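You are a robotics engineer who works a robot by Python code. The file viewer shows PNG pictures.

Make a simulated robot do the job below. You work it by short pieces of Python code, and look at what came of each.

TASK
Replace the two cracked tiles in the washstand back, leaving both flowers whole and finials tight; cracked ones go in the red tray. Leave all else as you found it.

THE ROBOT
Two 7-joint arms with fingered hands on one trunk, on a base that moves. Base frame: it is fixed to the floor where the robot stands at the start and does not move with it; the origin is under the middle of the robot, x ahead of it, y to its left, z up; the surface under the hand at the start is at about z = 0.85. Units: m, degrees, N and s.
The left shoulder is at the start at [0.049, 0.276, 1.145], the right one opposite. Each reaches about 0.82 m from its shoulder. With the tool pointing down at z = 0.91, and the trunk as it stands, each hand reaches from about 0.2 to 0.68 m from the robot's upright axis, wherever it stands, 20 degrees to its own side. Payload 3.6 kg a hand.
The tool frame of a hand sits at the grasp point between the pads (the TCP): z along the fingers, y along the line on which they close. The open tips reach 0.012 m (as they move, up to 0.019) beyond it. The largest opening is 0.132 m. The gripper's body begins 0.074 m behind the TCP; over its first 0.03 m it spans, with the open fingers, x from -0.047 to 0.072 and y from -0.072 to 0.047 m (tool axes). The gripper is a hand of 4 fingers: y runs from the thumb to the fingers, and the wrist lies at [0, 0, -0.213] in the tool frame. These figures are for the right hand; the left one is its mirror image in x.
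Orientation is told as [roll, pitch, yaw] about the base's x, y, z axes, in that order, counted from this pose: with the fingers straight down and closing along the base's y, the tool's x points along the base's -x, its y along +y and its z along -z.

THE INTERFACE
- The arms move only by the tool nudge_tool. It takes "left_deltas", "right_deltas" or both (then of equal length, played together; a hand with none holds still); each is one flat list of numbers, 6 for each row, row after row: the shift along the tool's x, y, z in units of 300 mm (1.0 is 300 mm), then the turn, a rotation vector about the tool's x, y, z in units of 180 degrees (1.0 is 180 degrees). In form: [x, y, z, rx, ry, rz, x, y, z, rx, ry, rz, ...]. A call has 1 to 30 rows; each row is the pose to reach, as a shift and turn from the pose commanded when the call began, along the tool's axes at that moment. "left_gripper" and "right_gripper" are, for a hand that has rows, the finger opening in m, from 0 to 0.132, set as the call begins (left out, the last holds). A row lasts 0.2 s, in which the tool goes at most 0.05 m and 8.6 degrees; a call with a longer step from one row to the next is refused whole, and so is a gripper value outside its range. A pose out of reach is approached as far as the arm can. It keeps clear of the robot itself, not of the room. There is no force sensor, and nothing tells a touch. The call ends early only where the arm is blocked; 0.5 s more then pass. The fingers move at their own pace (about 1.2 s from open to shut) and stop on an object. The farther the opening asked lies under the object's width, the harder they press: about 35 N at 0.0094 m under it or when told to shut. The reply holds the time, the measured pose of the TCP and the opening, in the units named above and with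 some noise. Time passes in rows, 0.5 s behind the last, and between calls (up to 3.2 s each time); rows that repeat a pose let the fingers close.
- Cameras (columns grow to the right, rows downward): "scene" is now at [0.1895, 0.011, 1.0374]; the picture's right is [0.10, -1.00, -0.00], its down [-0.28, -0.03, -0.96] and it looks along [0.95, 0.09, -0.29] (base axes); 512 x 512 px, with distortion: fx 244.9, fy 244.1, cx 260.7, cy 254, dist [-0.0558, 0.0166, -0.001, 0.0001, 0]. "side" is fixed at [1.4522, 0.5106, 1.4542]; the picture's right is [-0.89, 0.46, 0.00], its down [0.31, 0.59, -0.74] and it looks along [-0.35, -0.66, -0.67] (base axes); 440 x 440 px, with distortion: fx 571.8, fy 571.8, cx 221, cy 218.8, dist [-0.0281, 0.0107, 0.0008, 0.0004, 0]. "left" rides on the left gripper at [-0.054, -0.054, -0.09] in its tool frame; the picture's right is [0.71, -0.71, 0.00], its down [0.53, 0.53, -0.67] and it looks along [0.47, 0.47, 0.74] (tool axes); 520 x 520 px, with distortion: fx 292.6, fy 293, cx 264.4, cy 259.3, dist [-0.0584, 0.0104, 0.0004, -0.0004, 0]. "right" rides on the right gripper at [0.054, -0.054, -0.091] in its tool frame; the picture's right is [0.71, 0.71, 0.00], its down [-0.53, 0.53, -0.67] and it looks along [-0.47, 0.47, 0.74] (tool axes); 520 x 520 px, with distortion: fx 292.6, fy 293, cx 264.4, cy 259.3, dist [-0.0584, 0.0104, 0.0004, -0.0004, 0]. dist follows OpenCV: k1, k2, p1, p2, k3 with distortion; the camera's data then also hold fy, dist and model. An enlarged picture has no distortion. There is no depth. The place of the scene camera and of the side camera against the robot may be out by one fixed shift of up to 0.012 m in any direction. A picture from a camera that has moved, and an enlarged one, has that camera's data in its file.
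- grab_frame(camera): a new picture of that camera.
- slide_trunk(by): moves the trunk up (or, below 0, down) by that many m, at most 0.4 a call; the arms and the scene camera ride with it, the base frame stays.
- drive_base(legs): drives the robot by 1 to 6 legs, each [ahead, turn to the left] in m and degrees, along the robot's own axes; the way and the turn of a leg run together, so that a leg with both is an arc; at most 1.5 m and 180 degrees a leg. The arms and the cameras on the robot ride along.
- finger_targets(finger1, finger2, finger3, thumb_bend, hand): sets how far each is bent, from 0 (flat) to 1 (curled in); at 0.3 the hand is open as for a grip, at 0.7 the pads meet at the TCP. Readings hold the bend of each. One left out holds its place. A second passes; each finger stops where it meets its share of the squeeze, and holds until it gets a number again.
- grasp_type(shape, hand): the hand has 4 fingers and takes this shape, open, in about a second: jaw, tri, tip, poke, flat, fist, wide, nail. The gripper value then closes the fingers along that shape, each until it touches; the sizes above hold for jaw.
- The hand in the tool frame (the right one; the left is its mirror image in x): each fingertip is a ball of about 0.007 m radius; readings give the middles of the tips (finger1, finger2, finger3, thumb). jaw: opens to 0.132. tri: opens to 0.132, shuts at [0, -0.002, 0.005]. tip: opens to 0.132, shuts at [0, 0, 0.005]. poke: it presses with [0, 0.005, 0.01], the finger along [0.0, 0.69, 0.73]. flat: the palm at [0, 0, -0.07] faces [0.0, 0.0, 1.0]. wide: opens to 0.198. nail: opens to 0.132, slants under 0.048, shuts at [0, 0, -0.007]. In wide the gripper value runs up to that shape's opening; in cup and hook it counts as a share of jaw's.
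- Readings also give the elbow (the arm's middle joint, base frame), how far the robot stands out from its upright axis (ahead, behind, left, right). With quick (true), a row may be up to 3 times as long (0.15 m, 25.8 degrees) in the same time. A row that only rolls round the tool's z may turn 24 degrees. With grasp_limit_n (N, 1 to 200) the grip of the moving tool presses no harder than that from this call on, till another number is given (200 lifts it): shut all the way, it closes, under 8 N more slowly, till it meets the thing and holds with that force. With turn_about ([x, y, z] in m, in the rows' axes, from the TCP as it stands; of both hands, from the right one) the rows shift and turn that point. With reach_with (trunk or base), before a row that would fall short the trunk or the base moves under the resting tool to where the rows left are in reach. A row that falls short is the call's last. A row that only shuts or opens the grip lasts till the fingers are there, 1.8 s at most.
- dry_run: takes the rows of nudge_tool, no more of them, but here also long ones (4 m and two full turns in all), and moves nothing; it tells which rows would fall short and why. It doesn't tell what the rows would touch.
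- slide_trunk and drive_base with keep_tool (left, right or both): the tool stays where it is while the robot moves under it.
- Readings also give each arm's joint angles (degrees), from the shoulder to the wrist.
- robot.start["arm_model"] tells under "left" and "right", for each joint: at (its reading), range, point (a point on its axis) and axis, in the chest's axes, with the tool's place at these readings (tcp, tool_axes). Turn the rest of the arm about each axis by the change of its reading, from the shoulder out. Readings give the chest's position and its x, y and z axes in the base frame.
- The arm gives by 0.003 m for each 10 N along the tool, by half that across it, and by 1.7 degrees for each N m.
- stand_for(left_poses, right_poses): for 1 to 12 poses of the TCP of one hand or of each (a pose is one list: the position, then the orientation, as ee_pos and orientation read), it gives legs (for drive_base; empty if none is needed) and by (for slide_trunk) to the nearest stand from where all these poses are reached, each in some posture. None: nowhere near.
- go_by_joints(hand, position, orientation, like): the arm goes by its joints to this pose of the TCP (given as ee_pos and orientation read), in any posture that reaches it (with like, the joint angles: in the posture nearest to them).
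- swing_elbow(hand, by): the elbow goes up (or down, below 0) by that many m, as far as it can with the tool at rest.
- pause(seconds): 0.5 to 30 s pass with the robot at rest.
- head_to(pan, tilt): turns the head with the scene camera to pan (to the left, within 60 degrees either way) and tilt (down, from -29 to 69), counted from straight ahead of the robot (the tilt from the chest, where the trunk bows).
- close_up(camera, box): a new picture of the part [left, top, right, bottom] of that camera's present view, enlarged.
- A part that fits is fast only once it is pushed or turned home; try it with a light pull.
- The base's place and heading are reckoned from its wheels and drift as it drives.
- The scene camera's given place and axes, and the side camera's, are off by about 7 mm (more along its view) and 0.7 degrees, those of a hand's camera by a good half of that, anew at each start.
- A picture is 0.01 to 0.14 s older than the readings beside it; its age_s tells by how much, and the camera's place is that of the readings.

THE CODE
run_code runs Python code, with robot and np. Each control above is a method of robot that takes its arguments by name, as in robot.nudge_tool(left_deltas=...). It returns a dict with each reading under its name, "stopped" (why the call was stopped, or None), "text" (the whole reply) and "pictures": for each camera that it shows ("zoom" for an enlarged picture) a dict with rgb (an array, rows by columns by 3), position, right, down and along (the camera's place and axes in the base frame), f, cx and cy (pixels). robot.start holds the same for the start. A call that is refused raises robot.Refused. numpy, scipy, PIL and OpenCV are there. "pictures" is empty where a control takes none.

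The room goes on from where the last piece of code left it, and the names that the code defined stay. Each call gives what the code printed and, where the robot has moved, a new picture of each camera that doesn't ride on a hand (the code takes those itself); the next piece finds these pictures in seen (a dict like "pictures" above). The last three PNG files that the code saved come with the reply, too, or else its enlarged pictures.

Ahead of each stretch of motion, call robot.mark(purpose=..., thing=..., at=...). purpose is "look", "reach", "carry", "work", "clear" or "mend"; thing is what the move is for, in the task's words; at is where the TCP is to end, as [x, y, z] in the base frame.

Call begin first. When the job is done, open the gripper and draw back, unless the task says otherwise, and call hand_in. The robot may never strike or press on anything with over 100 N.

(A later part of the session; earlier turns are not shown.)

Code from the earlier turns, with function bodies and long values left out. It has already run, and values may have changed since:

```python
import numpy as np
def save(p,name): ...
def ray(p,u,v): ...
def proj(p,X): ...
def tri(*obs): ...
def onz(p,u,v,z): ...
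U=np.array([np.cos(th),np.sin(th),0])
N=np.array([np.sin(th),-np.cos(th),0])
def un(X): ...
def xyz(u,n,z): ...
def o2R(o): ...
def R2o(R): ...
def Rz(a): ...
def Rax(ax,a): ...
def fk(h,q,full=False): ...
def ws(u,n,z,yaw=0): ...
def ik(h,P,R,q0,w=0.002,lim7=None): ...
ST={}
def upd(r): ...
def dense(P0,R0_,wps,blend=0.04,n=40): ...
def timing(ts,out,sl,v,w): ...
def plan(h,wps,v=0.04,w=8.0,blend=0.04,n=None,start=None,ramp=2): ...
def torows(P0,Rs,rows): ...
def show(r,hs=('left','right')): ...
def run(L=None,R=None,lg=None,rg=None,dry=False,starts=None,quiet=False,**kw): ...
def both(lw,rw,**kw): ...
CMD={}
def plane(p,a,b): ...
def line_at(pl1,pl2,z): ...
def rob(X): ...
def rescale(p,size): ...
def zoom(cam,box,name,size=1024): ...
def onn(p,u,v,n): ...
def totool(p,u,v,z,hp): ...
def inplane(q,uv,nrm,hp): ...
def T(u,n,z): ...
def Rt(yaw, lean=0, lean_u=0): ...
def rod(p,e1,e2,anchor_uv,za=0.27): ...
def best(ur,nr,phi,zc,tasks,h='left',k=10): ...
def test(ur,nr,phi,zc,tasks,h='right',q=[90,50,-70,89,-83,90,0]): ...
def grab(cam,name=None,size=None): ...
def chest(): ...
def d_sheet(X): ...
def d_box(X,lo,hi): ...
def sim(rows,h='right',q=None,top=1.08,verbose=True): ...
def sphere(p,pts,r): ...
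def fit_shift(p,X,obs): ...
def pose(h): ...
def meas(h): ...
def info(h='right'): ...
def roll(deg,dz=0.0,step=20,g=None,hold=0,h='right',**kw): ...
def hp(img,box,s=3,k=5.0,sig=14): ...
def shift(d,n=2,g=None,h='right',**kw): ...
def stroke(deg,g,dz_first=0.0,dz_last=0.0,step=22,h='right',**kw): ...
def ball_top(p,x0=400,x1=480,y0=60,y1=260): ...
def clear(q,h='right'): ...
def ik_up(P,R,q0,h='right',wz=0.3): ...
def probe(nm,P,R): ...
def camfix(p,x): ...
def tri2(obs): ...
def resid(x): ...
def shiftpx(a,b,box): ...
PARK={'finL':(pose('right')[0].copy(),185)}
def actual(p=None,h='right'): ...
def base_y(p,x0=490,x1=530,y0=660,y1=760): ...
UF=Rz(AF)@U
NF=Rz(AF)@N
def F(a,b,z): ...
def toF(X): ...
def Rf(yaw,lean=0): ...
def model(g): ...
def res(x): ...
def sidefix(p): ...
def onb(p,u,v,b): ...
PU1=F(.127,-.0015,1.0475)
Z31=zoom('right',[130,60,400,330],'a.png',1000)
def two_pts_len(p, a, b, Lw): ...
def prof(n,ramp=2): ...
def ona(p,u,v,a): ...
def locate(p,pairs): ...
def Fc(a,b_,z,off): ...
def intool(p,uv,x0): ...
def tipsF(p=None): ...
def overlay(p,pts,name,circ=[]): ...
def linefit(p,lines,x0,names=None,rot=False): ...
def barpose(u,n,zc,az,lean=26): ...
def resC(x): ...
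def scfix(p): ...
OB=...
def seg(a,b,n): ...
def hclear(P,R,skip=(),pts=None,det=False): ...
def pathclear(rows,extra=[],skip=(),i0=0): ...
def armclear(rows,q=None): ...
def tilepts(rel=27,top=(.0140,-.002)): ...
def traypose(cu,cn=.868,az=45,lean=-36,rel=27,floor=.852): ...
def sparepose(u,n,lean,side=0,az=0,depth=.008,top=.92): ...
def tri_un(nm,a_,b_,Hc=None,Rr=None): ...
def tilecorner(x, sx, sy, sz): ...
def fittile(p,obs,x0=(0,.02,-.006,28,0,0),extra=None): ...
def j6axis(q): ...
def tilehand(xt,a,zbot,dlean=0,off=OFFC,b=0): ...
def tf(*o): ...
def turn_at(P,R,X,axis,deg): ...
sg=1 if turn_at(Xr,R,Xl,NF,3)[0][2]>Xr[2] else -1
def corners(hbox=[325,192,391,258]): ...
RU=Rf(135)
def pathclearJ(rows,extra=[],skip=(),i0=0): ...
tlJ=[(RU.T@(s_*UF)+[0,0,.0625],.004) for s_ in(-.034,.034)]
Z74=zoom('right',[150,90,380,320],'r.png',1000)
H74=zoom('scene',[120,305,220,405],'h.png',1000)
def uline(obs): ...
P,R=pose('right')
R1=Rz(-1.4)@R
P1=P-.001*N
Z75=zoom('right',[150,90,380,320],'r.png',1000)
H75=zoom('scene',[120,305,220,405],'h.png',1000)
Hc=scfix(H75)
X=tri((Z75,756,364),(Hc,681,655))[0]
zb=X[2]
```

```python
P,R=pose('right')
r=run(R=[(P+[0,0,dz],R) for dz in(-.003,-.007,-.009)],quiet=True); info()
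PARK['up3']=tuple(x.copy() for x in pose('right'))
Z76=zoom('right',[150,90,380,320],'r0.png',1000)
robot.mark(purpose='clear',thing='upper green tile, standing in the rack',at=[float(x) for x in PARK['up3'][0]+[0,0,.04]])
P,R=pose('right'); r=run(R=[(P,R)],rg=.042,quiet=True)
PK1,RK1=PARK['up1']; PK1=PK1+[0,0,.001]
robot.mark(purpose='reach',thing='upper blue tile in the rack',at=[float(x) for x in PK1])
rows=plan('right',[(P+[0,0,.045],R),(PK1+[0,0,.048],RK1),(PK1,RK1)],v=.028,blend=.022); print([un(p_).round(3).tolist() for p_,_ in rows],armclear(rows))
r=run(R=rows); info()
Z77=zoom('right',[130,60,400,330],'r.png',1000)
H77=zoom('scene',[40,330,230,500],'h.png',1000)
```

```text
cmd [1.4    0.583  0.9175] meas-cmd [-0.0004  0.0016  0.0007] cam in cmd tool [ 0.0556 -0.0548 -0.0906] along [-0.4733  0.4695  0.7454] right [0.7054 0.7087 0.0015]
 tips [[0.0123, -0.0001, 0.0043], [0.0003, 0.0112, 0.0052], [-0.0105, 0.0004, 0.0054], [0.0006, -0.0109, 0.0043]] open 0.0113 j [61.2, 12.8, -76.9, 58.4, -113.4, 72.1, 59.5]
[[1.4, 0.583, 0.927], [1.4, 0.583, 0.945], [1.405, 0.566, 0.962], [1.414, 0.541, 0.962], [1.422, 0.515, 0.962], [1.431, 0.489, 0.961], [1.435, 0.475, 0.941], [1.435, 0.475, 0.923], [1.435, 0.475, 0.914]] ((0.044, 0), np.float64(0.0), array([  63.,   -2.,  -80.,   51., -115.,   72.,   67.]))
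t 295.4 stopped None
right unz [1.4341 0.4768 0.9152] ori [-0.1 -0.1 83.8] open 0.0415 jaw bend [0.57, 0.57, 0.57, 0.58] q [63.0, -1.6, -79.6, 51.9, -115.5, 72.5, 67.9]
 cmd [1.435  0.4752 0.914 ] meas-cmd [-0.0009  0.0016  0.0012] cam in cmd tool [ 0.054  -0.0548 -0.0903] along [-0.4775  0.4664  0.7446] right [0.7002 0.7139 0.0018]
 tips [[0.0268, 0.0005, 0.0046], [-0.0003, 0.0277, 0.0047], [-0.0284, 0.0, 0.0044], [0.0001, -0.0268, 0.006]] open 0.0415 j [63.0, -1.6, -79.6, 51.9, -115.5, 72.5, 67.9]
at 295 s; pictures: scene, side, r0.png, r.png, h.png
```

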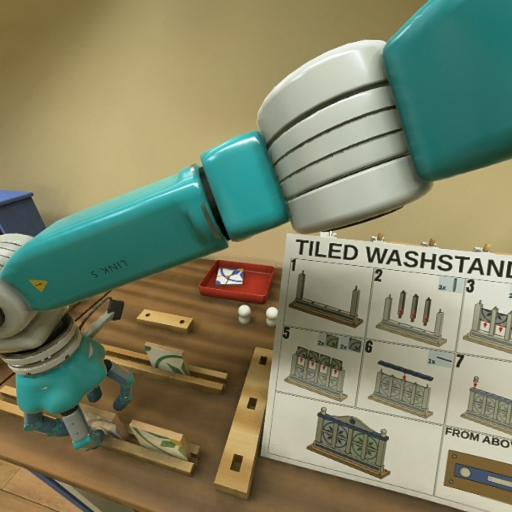

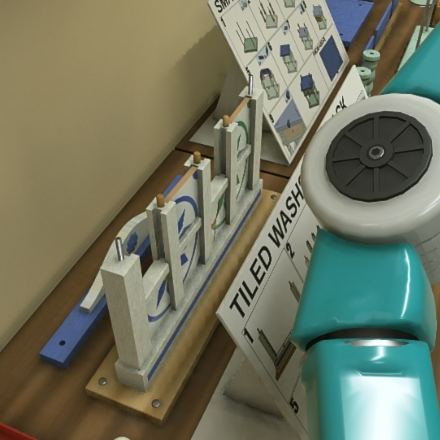

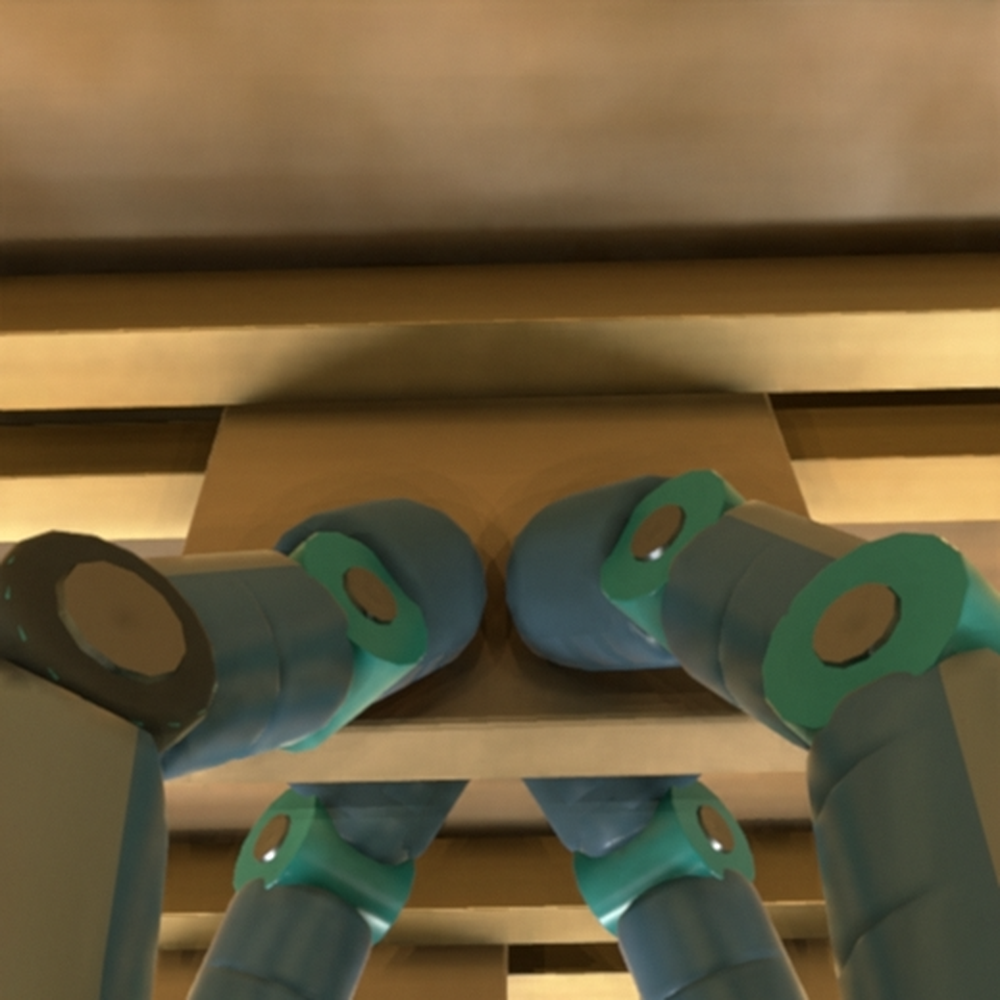

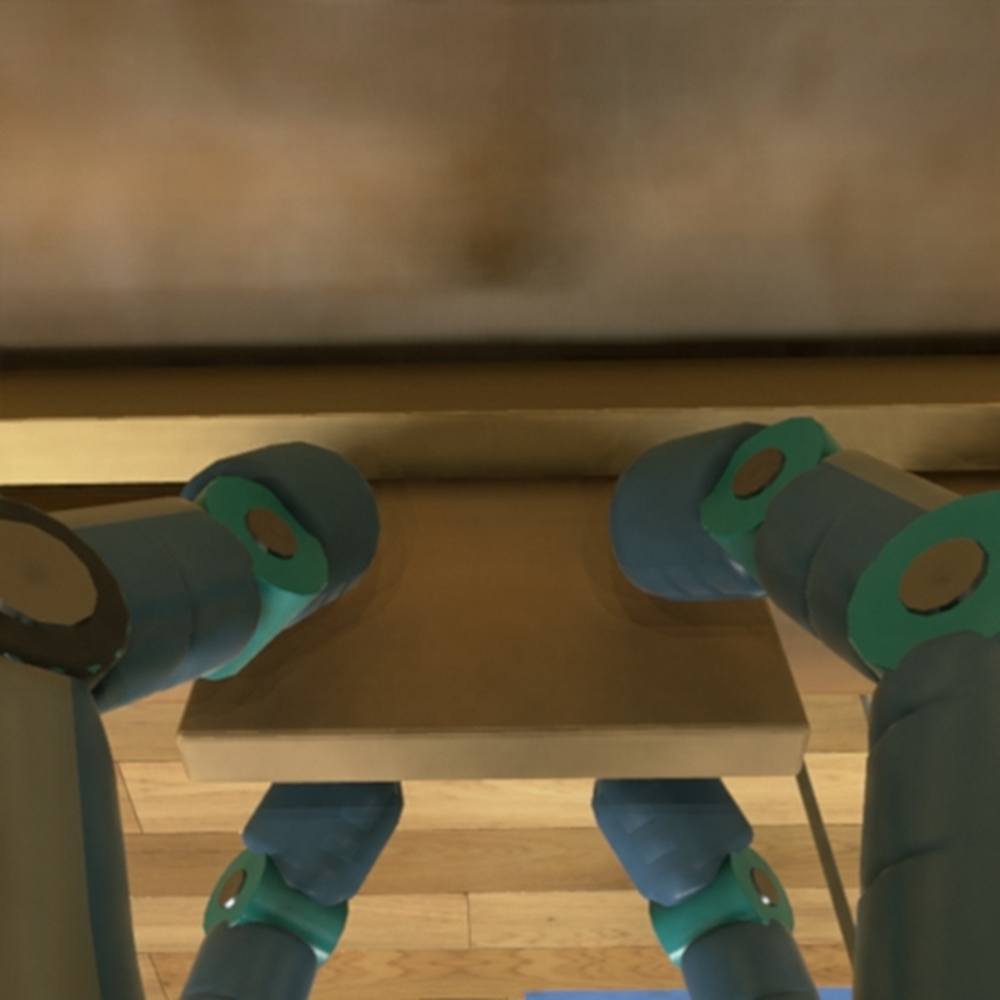

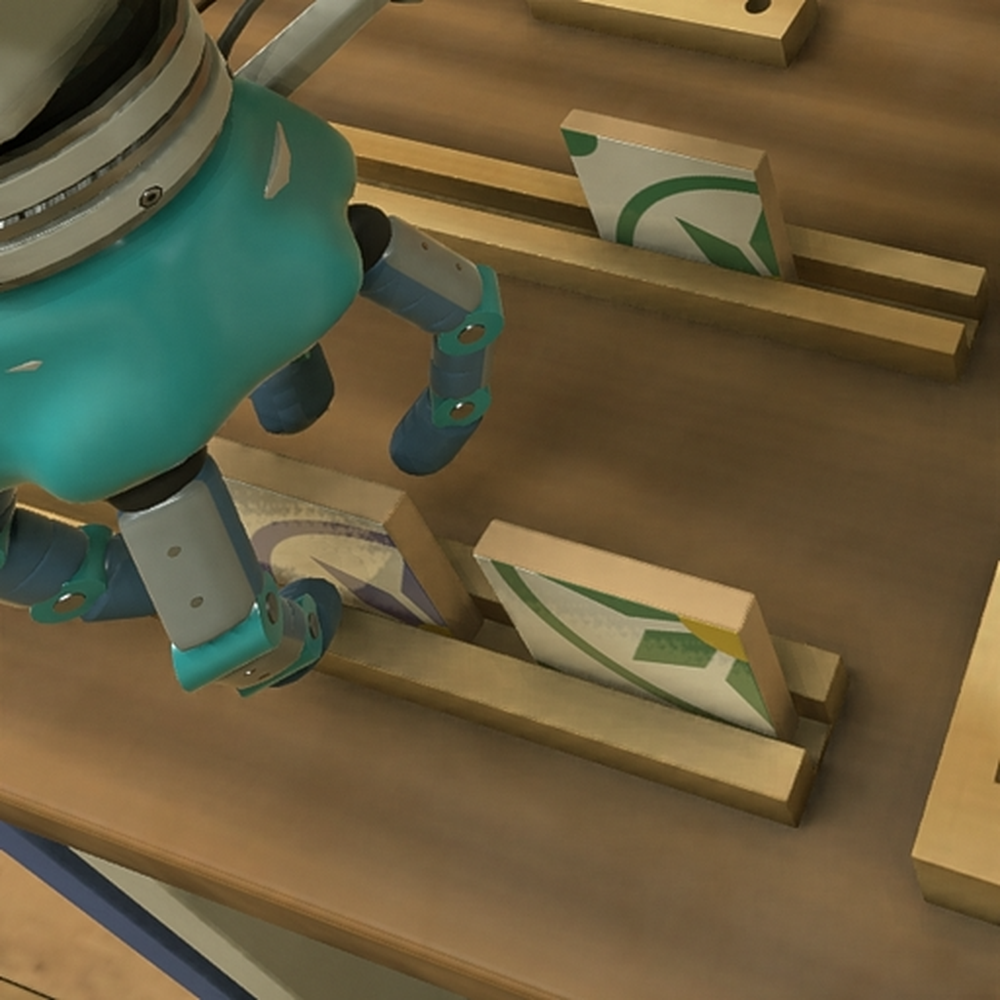

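```python
OB['up3']=([1.365,.581,.84],[1.435,.591,.921]); OB.pop('up',None)
P,R=pose('right'); r=run(R=[(P,R)],rg=0.0,grasp_limit_n=10,quiet=True); print(ST['right_opening'])
PH1=F(.127,-.0008,1.1225)
robot.mark(purpose='carry',thing='upper blue tile, back into bay 1',at=[float(x) for x in PU1])
wps=[(P+[0,0,.09],R),(T(1.29,.69,1.17),RU),(PH1+[0,0,.063]+.05*UF,RU),(PH1+[0,0,.063]-.002*UF,RU),(PH1,RU)]
rows=[(P+[0,0,.003],R)]+plan('right',wps,v=.036,blend=.028)
print(len(rows),armclear(rows),pathclearJ(rows[:-3],extra=tlJ,i0=3)); print([un(p_).round(3).tolist() for p_,_ in rows[-7:]])
r=run(R=rows); info()
Z78=zoom('right',[130,60,400,330],'r.png',1000)
Hc,Dl,Dr=corners()
```

```text
0.0095
22 ((0.086, 1), np.float64(0.0), array([ 53.,  79., -57., 109., -93.,  83.,  41.])) {'green': (0.022, 3)}
[[1.218, 0.739, 1.179], [1.19, 0.759, 1.182], [1.16, 0.774, 1.185], [1.126, 0.778, 1.184], [1.111, 0.778, 1.157], [1.112, 0.778, 1.134], [1.112, 0.778, 1.122]]
t 298.4 stopped None
right unz [1.4289 0.4836 1.0021] ori [-0.2 -0.1 83.8] open 0.0075 jaw bend [0.69, 0.67, 0.66, 0.69] q [69.1, 7.2, -75.4, 69.9, -111.7, 82.2, 75.4]
 cmd [1.112  0.7775 1.1225] meas-cmd [ 0.3169 -0.2939 -0.1204] cam in cmd tool [-0.3771 -0.0649  0.0308] along [-0.4779  0.4669  0.7441] right [0.7013 0.713  0.0032]
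 tips [[0.0097, 0.0001, 0.0031], [0.0001, 0.0131, 0.0056], [-0.0132, -0.0002, 0.006], [0.0003, -0.0091, 0.0063]] open 0.0075 j [69.1, 7.2, -75.4, 69.9, -111.7, 82.2, 75.4]
at 298 s; pictures: scene, side, r.png, h.png, s.png
```

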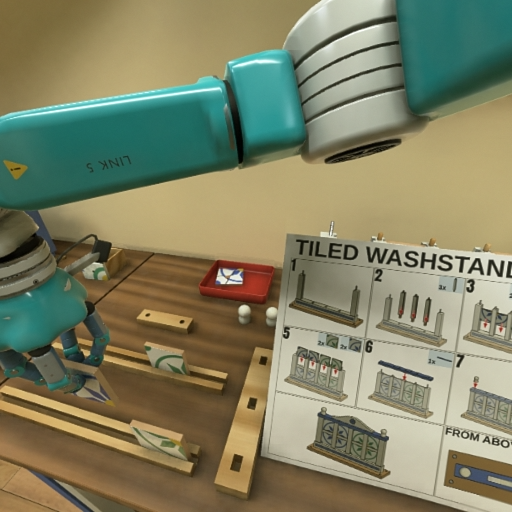

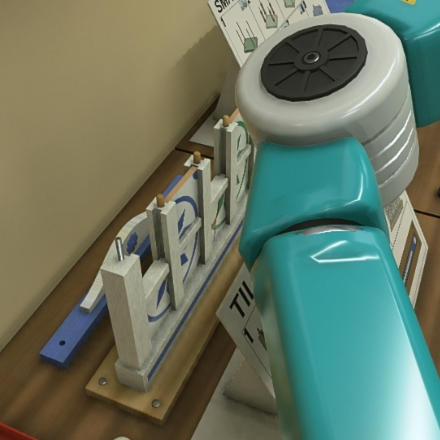

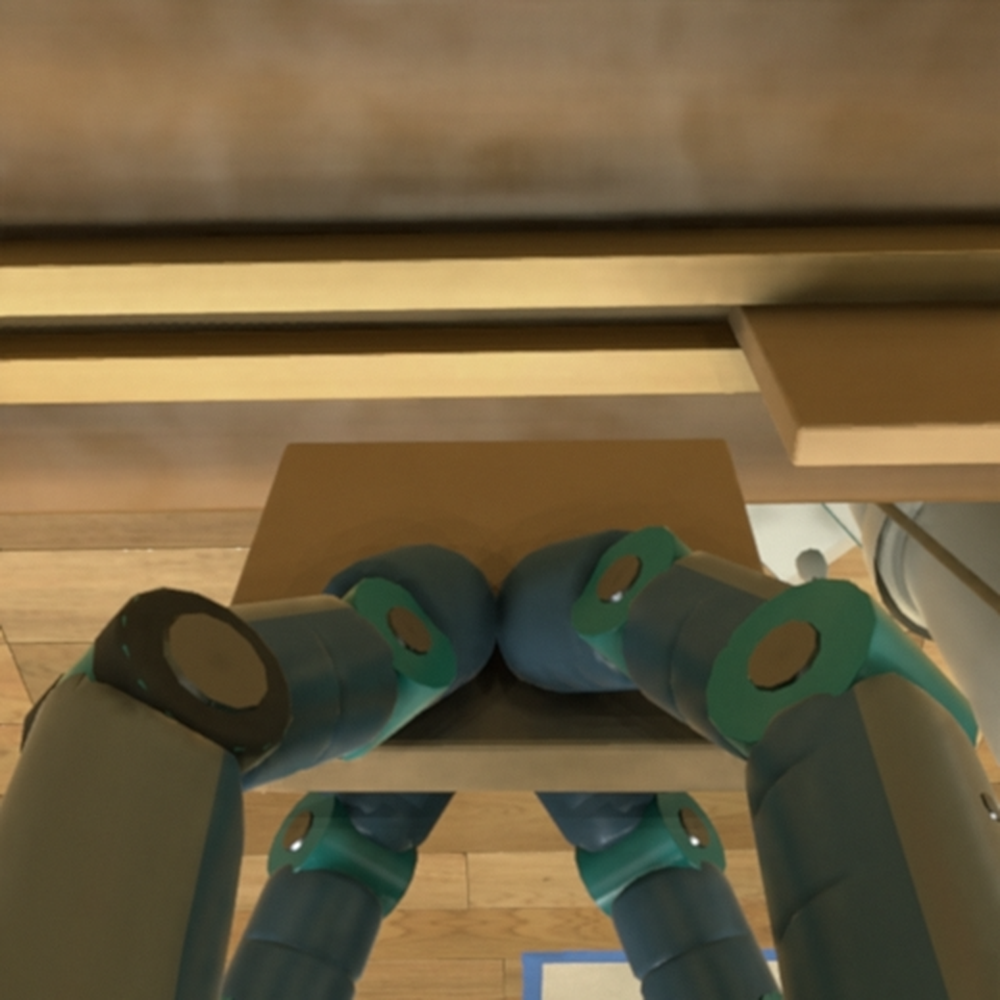

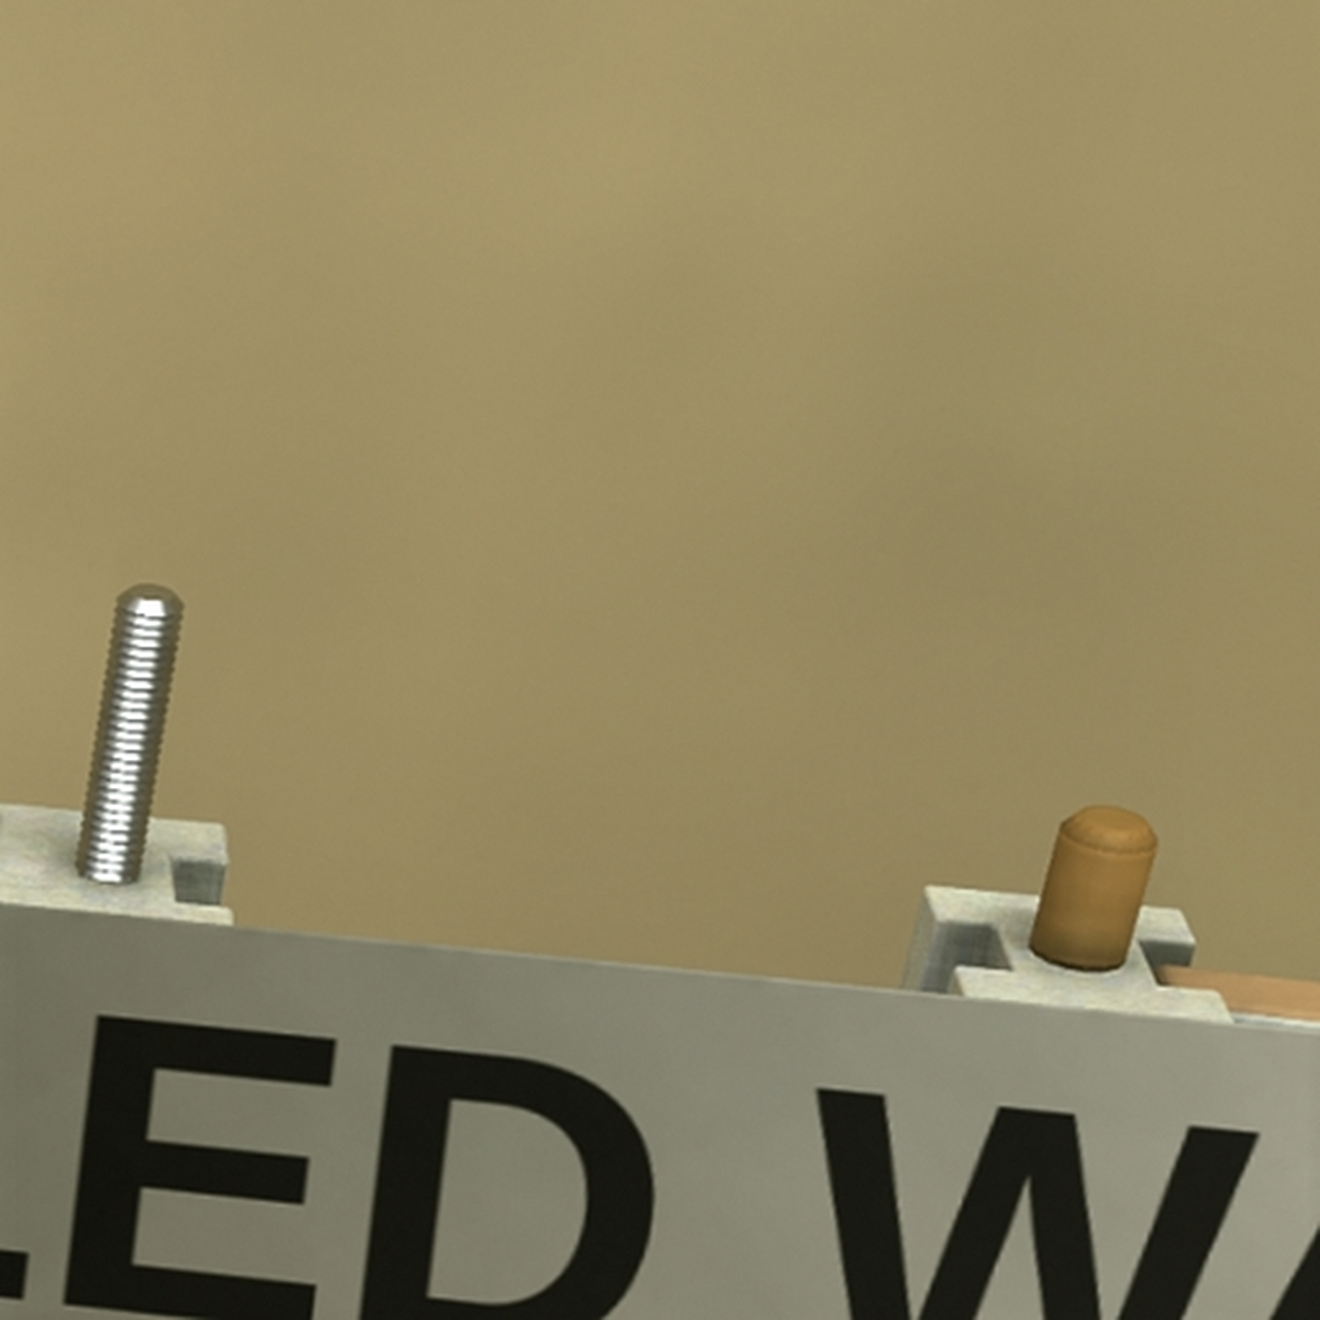

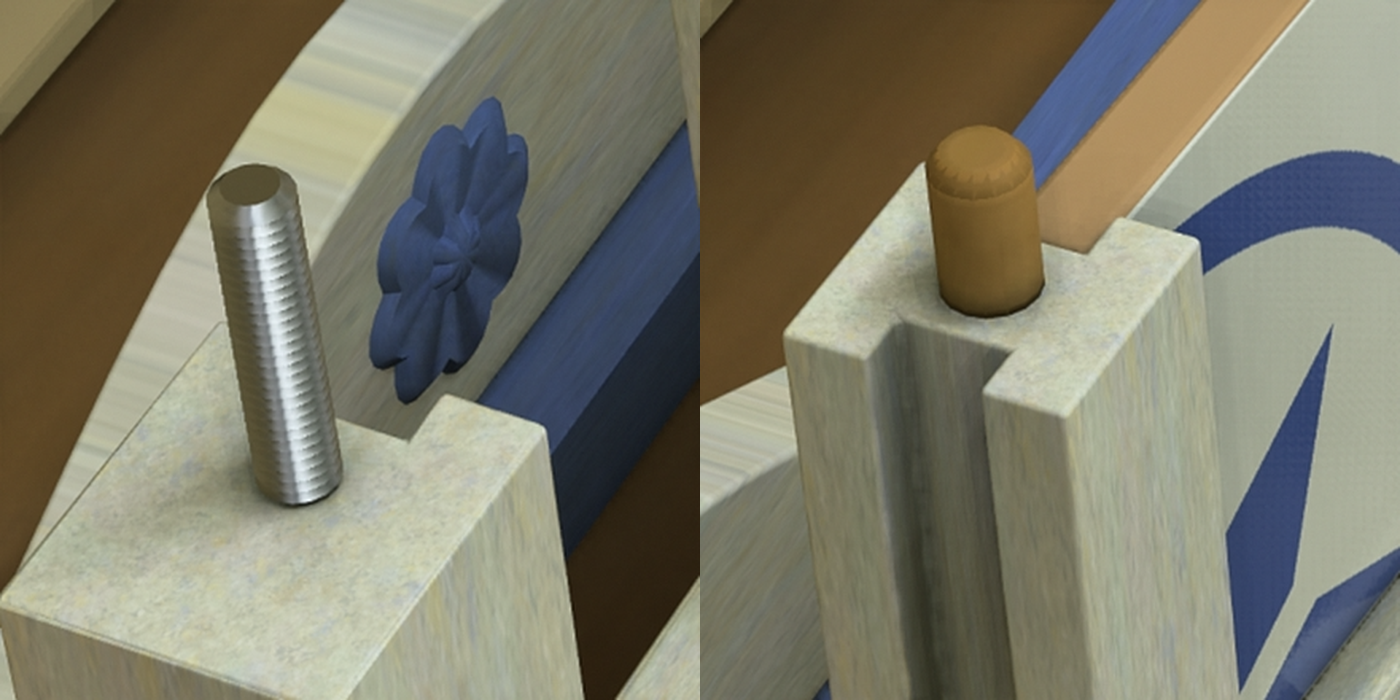

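```python
print(r['text'][:1500]); print({k:v for k,v in r.items() if k not in('pictures','text') and not k.startswith(('left_','right_'))})
print([un(p_).round(3).tolist() for p_,_ in rows[:9]]); print(un(ST['left_ee_pos']),un(ST['left_elbow']))
```

```text
time_s: 298.4
left_ee_pos: [1.4722, 0.6272, 1.2525]
left_orientation: [0.2, -0.3, -137.8]
left_opening: 0.1318
left_shape: jaw
left_bend: [0.3, 0.3, 0.3, 0.3]
left_fingertips: [[-0.0734, 0.0001, 0.0053], [-0.0003, 0.0728, 0.0057], [0.0735, 0.0006, 0.0055], [-0.0001, -0.0728, 0.0059]]
left_joint angles: [89.6, 42.6, -68.4, 89.5, -83.0, 95.5, -156.0]
left_elbow: [1.353, 0.8931, 1.4345]
right_ee_pos: [1.4074, 0.5431, 1.0021]
right_orientation: [-0.2, -0.1, 83.8]
right_opening: 0.0075
right_shape: jaw
right_bend: [0.69, 0.67, 0.66, 0.69]
right_fingertips: [[0.0097, 0.0001, 0.0031], [0.0001, 0.0131, 0.0056], [-0.0132, -0.0002, 0.006], [0.0003, -0.0091, 0.0063]]
right_joint angles: [69.1, 7.2, -75.4, 69.9, -111.7, 82.2, 75.4]
right_elbow: [1.279, 0.2884, 1.2656]
right hand out of reach, approached as far as the arm can: row 5 (row 5: the arm would meet the other arm; short by 0.011 m and 0.0 degrees)
right joints allow a turn about the tool's z of: [110.0, -250.0]
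trunk travel left (down, up): [-0.65, 0.026]
robot x, y, heading: [0.9798, 0.5505, -6.3]
stands out: [0.544, 0.257, 0.443, 0.348]
chest position: [0.9827, 0.5501, 1.3726]
chest axes: [[0.9944, -0.1057, -0.0012], [0.1057, 0.9944, -0.0001], [0.0012, 0.0, 1.0]]
head pan, tilt: [-31.9, 29.9]
{'stopped': None, 'time_s': 298.4, 'right hand out of reach, approached as far as the arm can': 'row 5 (row 5: the arm would meet the other arm; short by 0.011 m and 0.0 degrees)', "right joints allow a turn about the tool's z of": [110.0, -250.0], 'trunk travel left (down, up)': [-0.65, 0.026], 'robot x, y, heading': [0.9798, 0.5505, -6.3], 'stands out': [0.544, 0.257, 0.443, 0.348], 'chest position': [0.9827, 0.5501, 1.3726], 'chest axes': [[0.9944, -0.1057, -0.0012], [0.1057, 0.9944, -0.0001], [0.0012, 0.0, 1.0]], 'head pan, tilt': [-31.9, 29.9]}
[[1.435, 0.475, 0.917], [1.435, 0.475, 0.925], [1.435, 0.475, 0.948], [1.435, 0.475, 0.982], [1.427, 0.488, 1.012], [1.411, 0.511, 1.032], [1.395, 0.535, 1.05], [1.378, 0.559, 1.069], [1.362, 0.583, 1.087]]
[1.5325 0.4605 1.2525] [1.6112 0.1799 1.4345]
at 298 s; pictures: none, as the robot has not moved
```

```python
def cmdpose(R,h='right'):
    est=[]
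    for k in range(10):
        d=np.array([1,1,1])*k*1e-4; dt=R.T@d
        rr=robot.dry_run(**{h+'_deltas':[float(x/.3) for x in dt]+[0,0,0]})
        key=[k_ for k_ in rr if k_.startswith(h+' fingertips')][0]
        est.append(np.mean(rr[key],0)-d)
    return np.mean(est,0)-R@np.mean(ST[h+'_fingertips'],0)
Pc_=cmdpose(RU); print(un(Pc_),un(meas('right')[0]),un(actual()[0]))
def run(L=None,R=None,lg=None,rg=None,dry=False,starts=None,quiet=False,**kw):
    rows={h:x for h,x in (('left',L),('right',R)) if x is not None}
    n=max(len(x) for x in rows.values())
    rows={h:x+[x[-1]]*(n-len(x)) for h,x in rows.items()}
    st={h:(starts[h] if starts and h in starts else pose(h)) for h in rows}
    if dry:
        k=max(1,int(np.ceil(n/29))); idx=sorted(set(list(range(k-1,n,k))+[n-1]))
        r=robot.dry_run(**{h+'_deltas':torows(*st[h],[rows[h][i] for i in idx]) for h in rows}); print(n,'rows:',r['text'].split('\n')[0][:300]); return r
    nc=int(np.ceil(n/30)); per=int(np.ceil(n/nc))
    for i in range(0,n,per):
        a={h+'_deltas':torows(*st[h],rows[h][i:i+per]) for h in rows}
        if i==0:
            if lg is not None: a['left_gripper']=lg
            if rg is not None: a['right_gripper']=rg
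        r=upd(robot.nudge_tool(**a,**kw))
        for h in rows: st[h]=rows[h][min(i+per,n)-1]; CMD[h]=st[h]
        bad=[f'{k}: {v}' for k,v in r.items() if 'out of reach' in k or 'cut short' in k]
        if r['stopped'] or bad: raise RuntimeError(f"STOPPED {r['stopped']} {bad}")
    if not quiet: show(r,list(rows))
    return r
CMD['right']=(Pc_,RU)
wps=[(T(1.35,.60,1.03),RU),(T(1.28,.71,1.17),RU),(PH1+[0,0,.063]+.05*UF,RU),(PH1+[0,0,.063]-.002*UF,RU),(PH1,RU)]
rows=plan('right',wps,v=.036,blend=.028)
print(len(rows),armclear(rows),pathclearJ(rows[:-3],extra=tlJ)); r=run(R=rows,dry=True)
```

```text
[1.4288 0.4859 1.0027] [1.4289 0.4836 1.0021] [1.4281 0.4835 1.0014]
18 ((0.088, 1), np.float64(0.0), array([ 53.,  79., -58., 109., -93.,  83.,  41.])) {'green': (0.025, 0)}
18 rows: every row is in reach
at 298 s; pictures: scene, side
```

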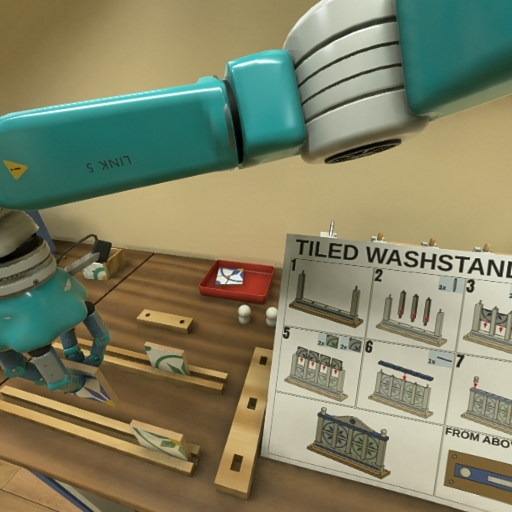

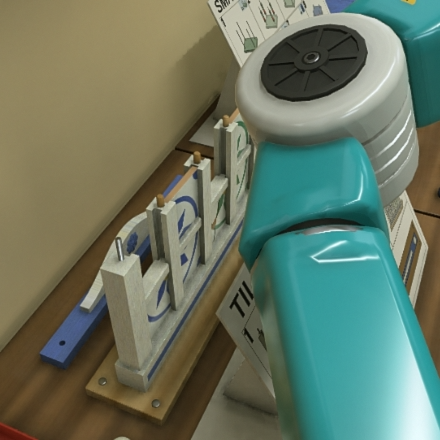

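```python
robot.mark(purpose='carry',thing='upper blue tile, back into bay 1',at=[float(x) for x in PU1])
r=run(R=rows); info()
Z78=zoom('right',[130,60,400,330],'r.png',1000)
Hc,Dl,Dr=corners()
```

```text
t 303.1 stopped None
right unz [1.1087 0.7735 1.1209] ori [-0.1 -0.1 83.8] open 0.0074 jaw bend [0.69, 0.67, 0.66, 0.69] q [53.5, 80.4, -58.8, 110.0, -92.6, 81.5, 41.7]
 cmd [1.112  0.7775 1.1225] meas-cmd [-0.0033 -0.004  -0.0016] cam in cmd tool [ 0.0542 -0.05   -0.0902] along [-0.479   0.4667  0.7434] right [0.7007 0.7134 0.0036]
 tips [[0.0097, 0.0001, 0.0031], [0.0001, 0.0131, 0.0056], [-0.0133, -0.0005, 0.0056], [0.0003, -0.0091, 0.0063]] open 0.0074 j [53.5, 80.4, -58.8, 110.0, -92.6, 81.5, 41.7]
at 303 s; pictures: scene, side, r.png, h.png, s.png
```

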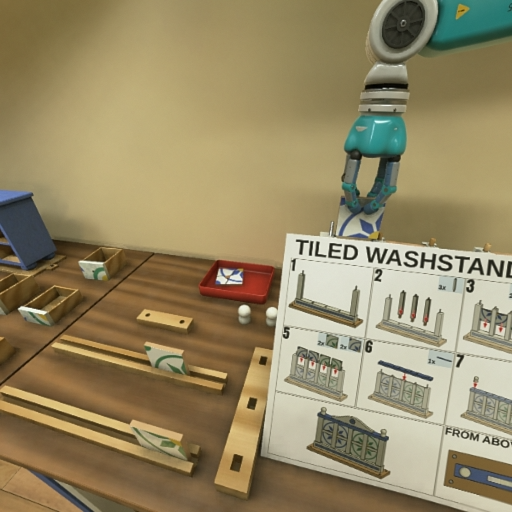

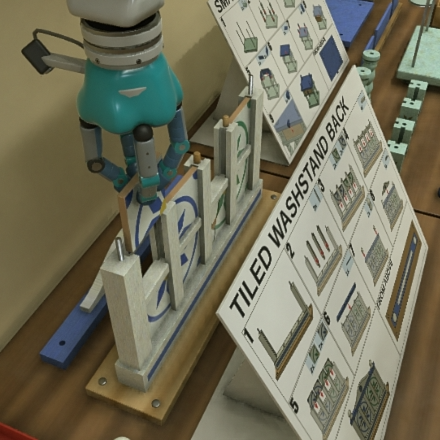

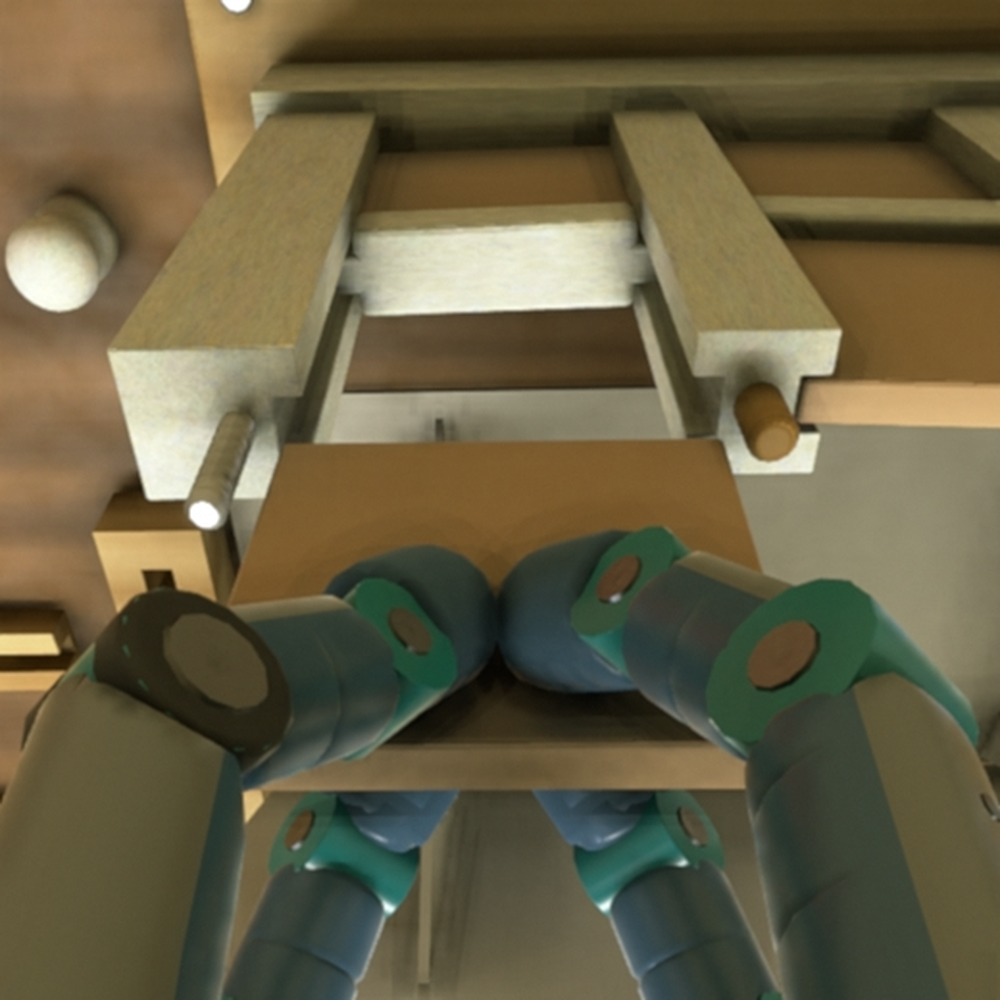

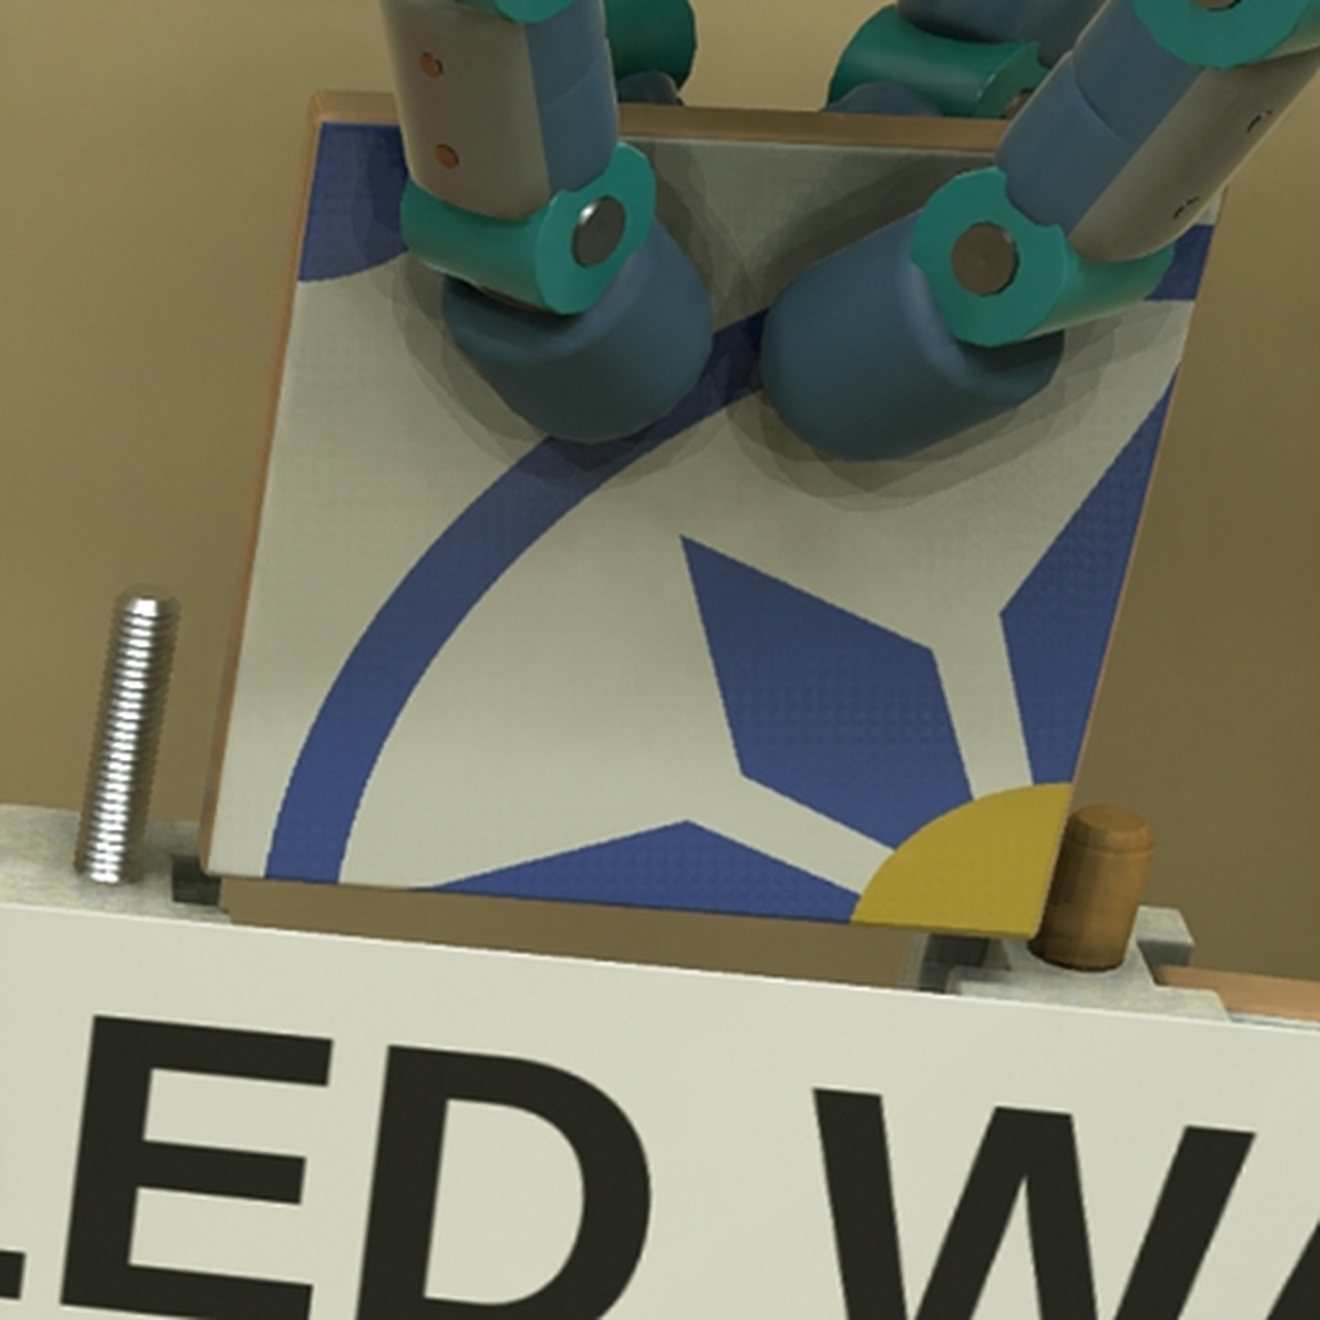

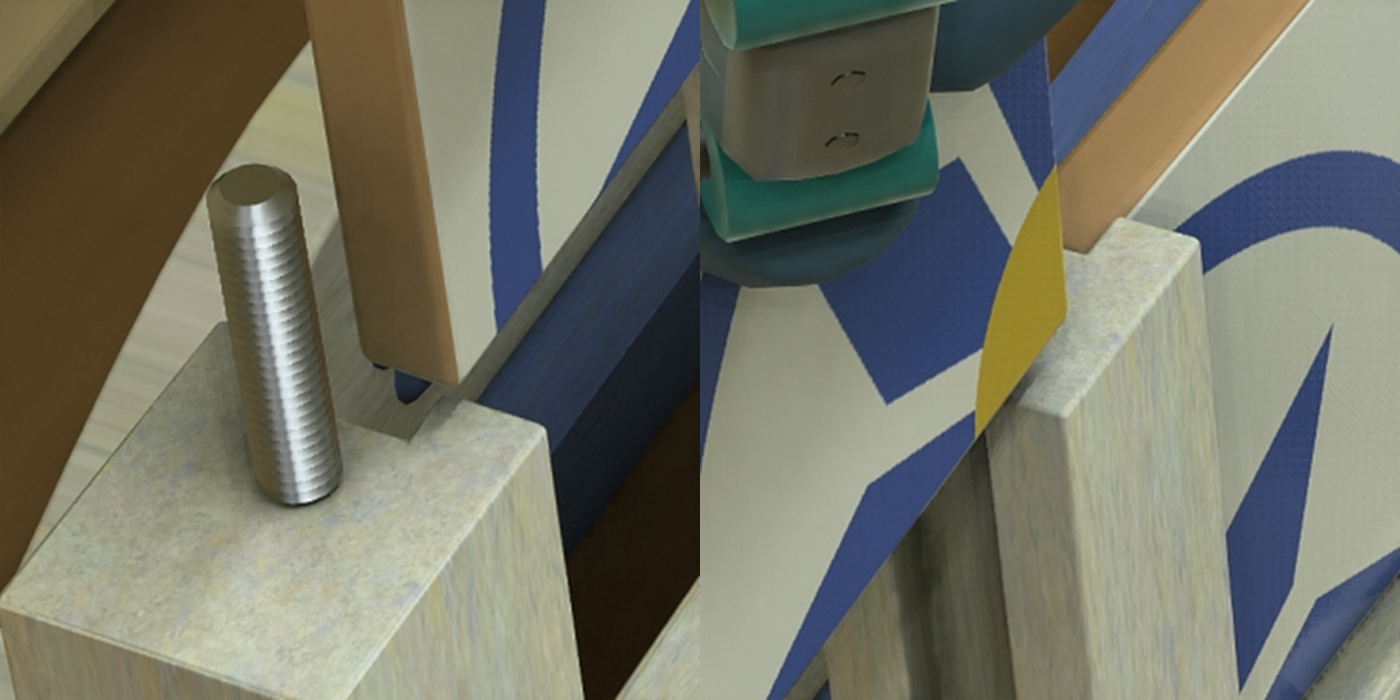

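```python
Pa,Ra=actual(Z31); print('earlier act-cmd',(toF(Pa)-toF(Z31['hand'][0])).round(4),'cmd',toF(Z31['hand'][0]).round(4))
Pa,Ra=actual(Z78); print('now act-cmd',(toF(Pa)-toF(Z78['hand'][0])).round(4))
print('method on right',(cmdpose(RU)-pose('right')[0]).round(4)); print('method on left',(cmdpose(pose('left')[1],'left')-pose('left')[0]).round(4),(meas('left')[0]-pose('left')[0]).round(4))
def gapreport(tl,gl,tr,gr):
    (a,_),(b,_),(c,_),(d,_)=tf(*tl),tf(*gl),tf(*tr),tf(*gr)
    dl,dr=a-b,c-d; print('left',a.round(4),'d',(dl*1000).round(1),'right',c.round(4),'d',(dr*1000).round(1))
    da=-(dl[0]+dr[0])/2; db=.001-(dl[1]+dr[1])/2; yaw=np.degrees((dl[1]-dr[1])/.0688); roll_=np.degrees((dl[2]-dr[2])/.0688)
    print(f'move a {da*1000:.1f} b {db*1000:.1f} yaw {yaw:.2f} (left higher by {roll_:.2f} deg) play {(dr[0]-dl[0])*1000:.1f}'); return da,db,yaw,roll_,(a+c)/2
G=gapreport(((Hc,207,874),(Dl,459,385)),((Hc,172,902),(Dl,411,440)),((Hc,1036,939),(Dr,368,313)),((Hc,1010,972),(Dr,313,348)))
```

```text
earlier act-cmd [-0.0013 -0.0011 -0.0015] cmd [ 0.127  -0.0015  1.1225]
now act-cmd [-0.0024 -0.003  -0.    ]
method on right [-0.0024  0.0004  0.0005]
method on left [-0.0009  0.0005  0.0003] [0. 0. 0.]
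left [ 0.1586 -0.0086  1.0611] d [-2.3 -2.9  4.4] right [ 0.0897 -0.0081  1.0623] d [ 0.1 -5.   5.5]
move a 1.1 b 5.0 yaw 1.76 (left higher by -0.93 deg) play 2.4
at 303 s; pictures: scene, side
```

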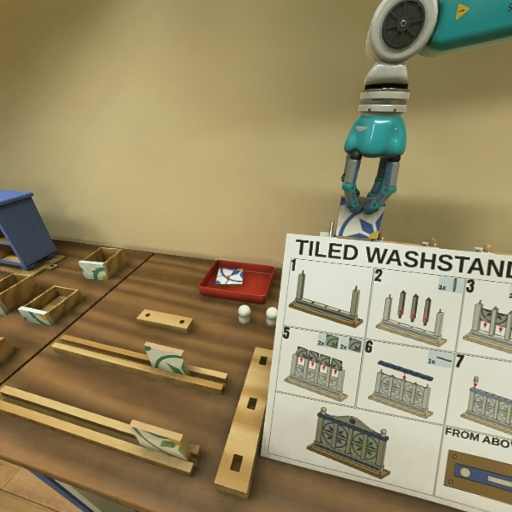

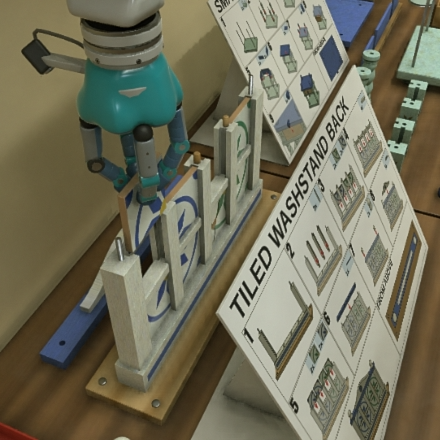

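```python
CMD['right']=(pose('right')[0]-.001*UF-.002*NF,RU)
def correct(G,dz,roll=False):
    da,db,yaw,rl,Xc=G; P,R=pose('right'); X=F(*Xc)
    P1,R1=turn_at(P,R,X,[0,0,1],yaw)
    if roll: P1,R1=turn_at(P1,R1,X,NF,sg*rl)
    P1=P1+da*UF+db*NF
    return run(R=[(P1+[0,0,dz*.25],R1),(P1+[0,0,dz],R1)],quiet=True)
r=correct(G,-.0028,roll=True); info()
Hc,Dl,Dr=corners()
```

```text
cmd [1.1112 0.7805 1.1197] meas-cmd [ 0.0004 -0.0008  0.0019] cam in cmd tool [ 0.0529 -0.0527 -0.0905] along [-0.4777  0.4665  0.7444] right [0.7016 0.7126 0.0036]
 tips [[0.0097, 0.0001, 0.0031], [0.0001, 0.0131, 0.0056], [-0.0133, -0.0005, 0.0056], [-0.0001, -0.0094, 0.0059]] open 0.0079 j [53.0, 80.4, -58.6, 109.0, -92.6, 80.3, 38.8]
at 304 s; pictures: scene, side, h.png, s.png
```

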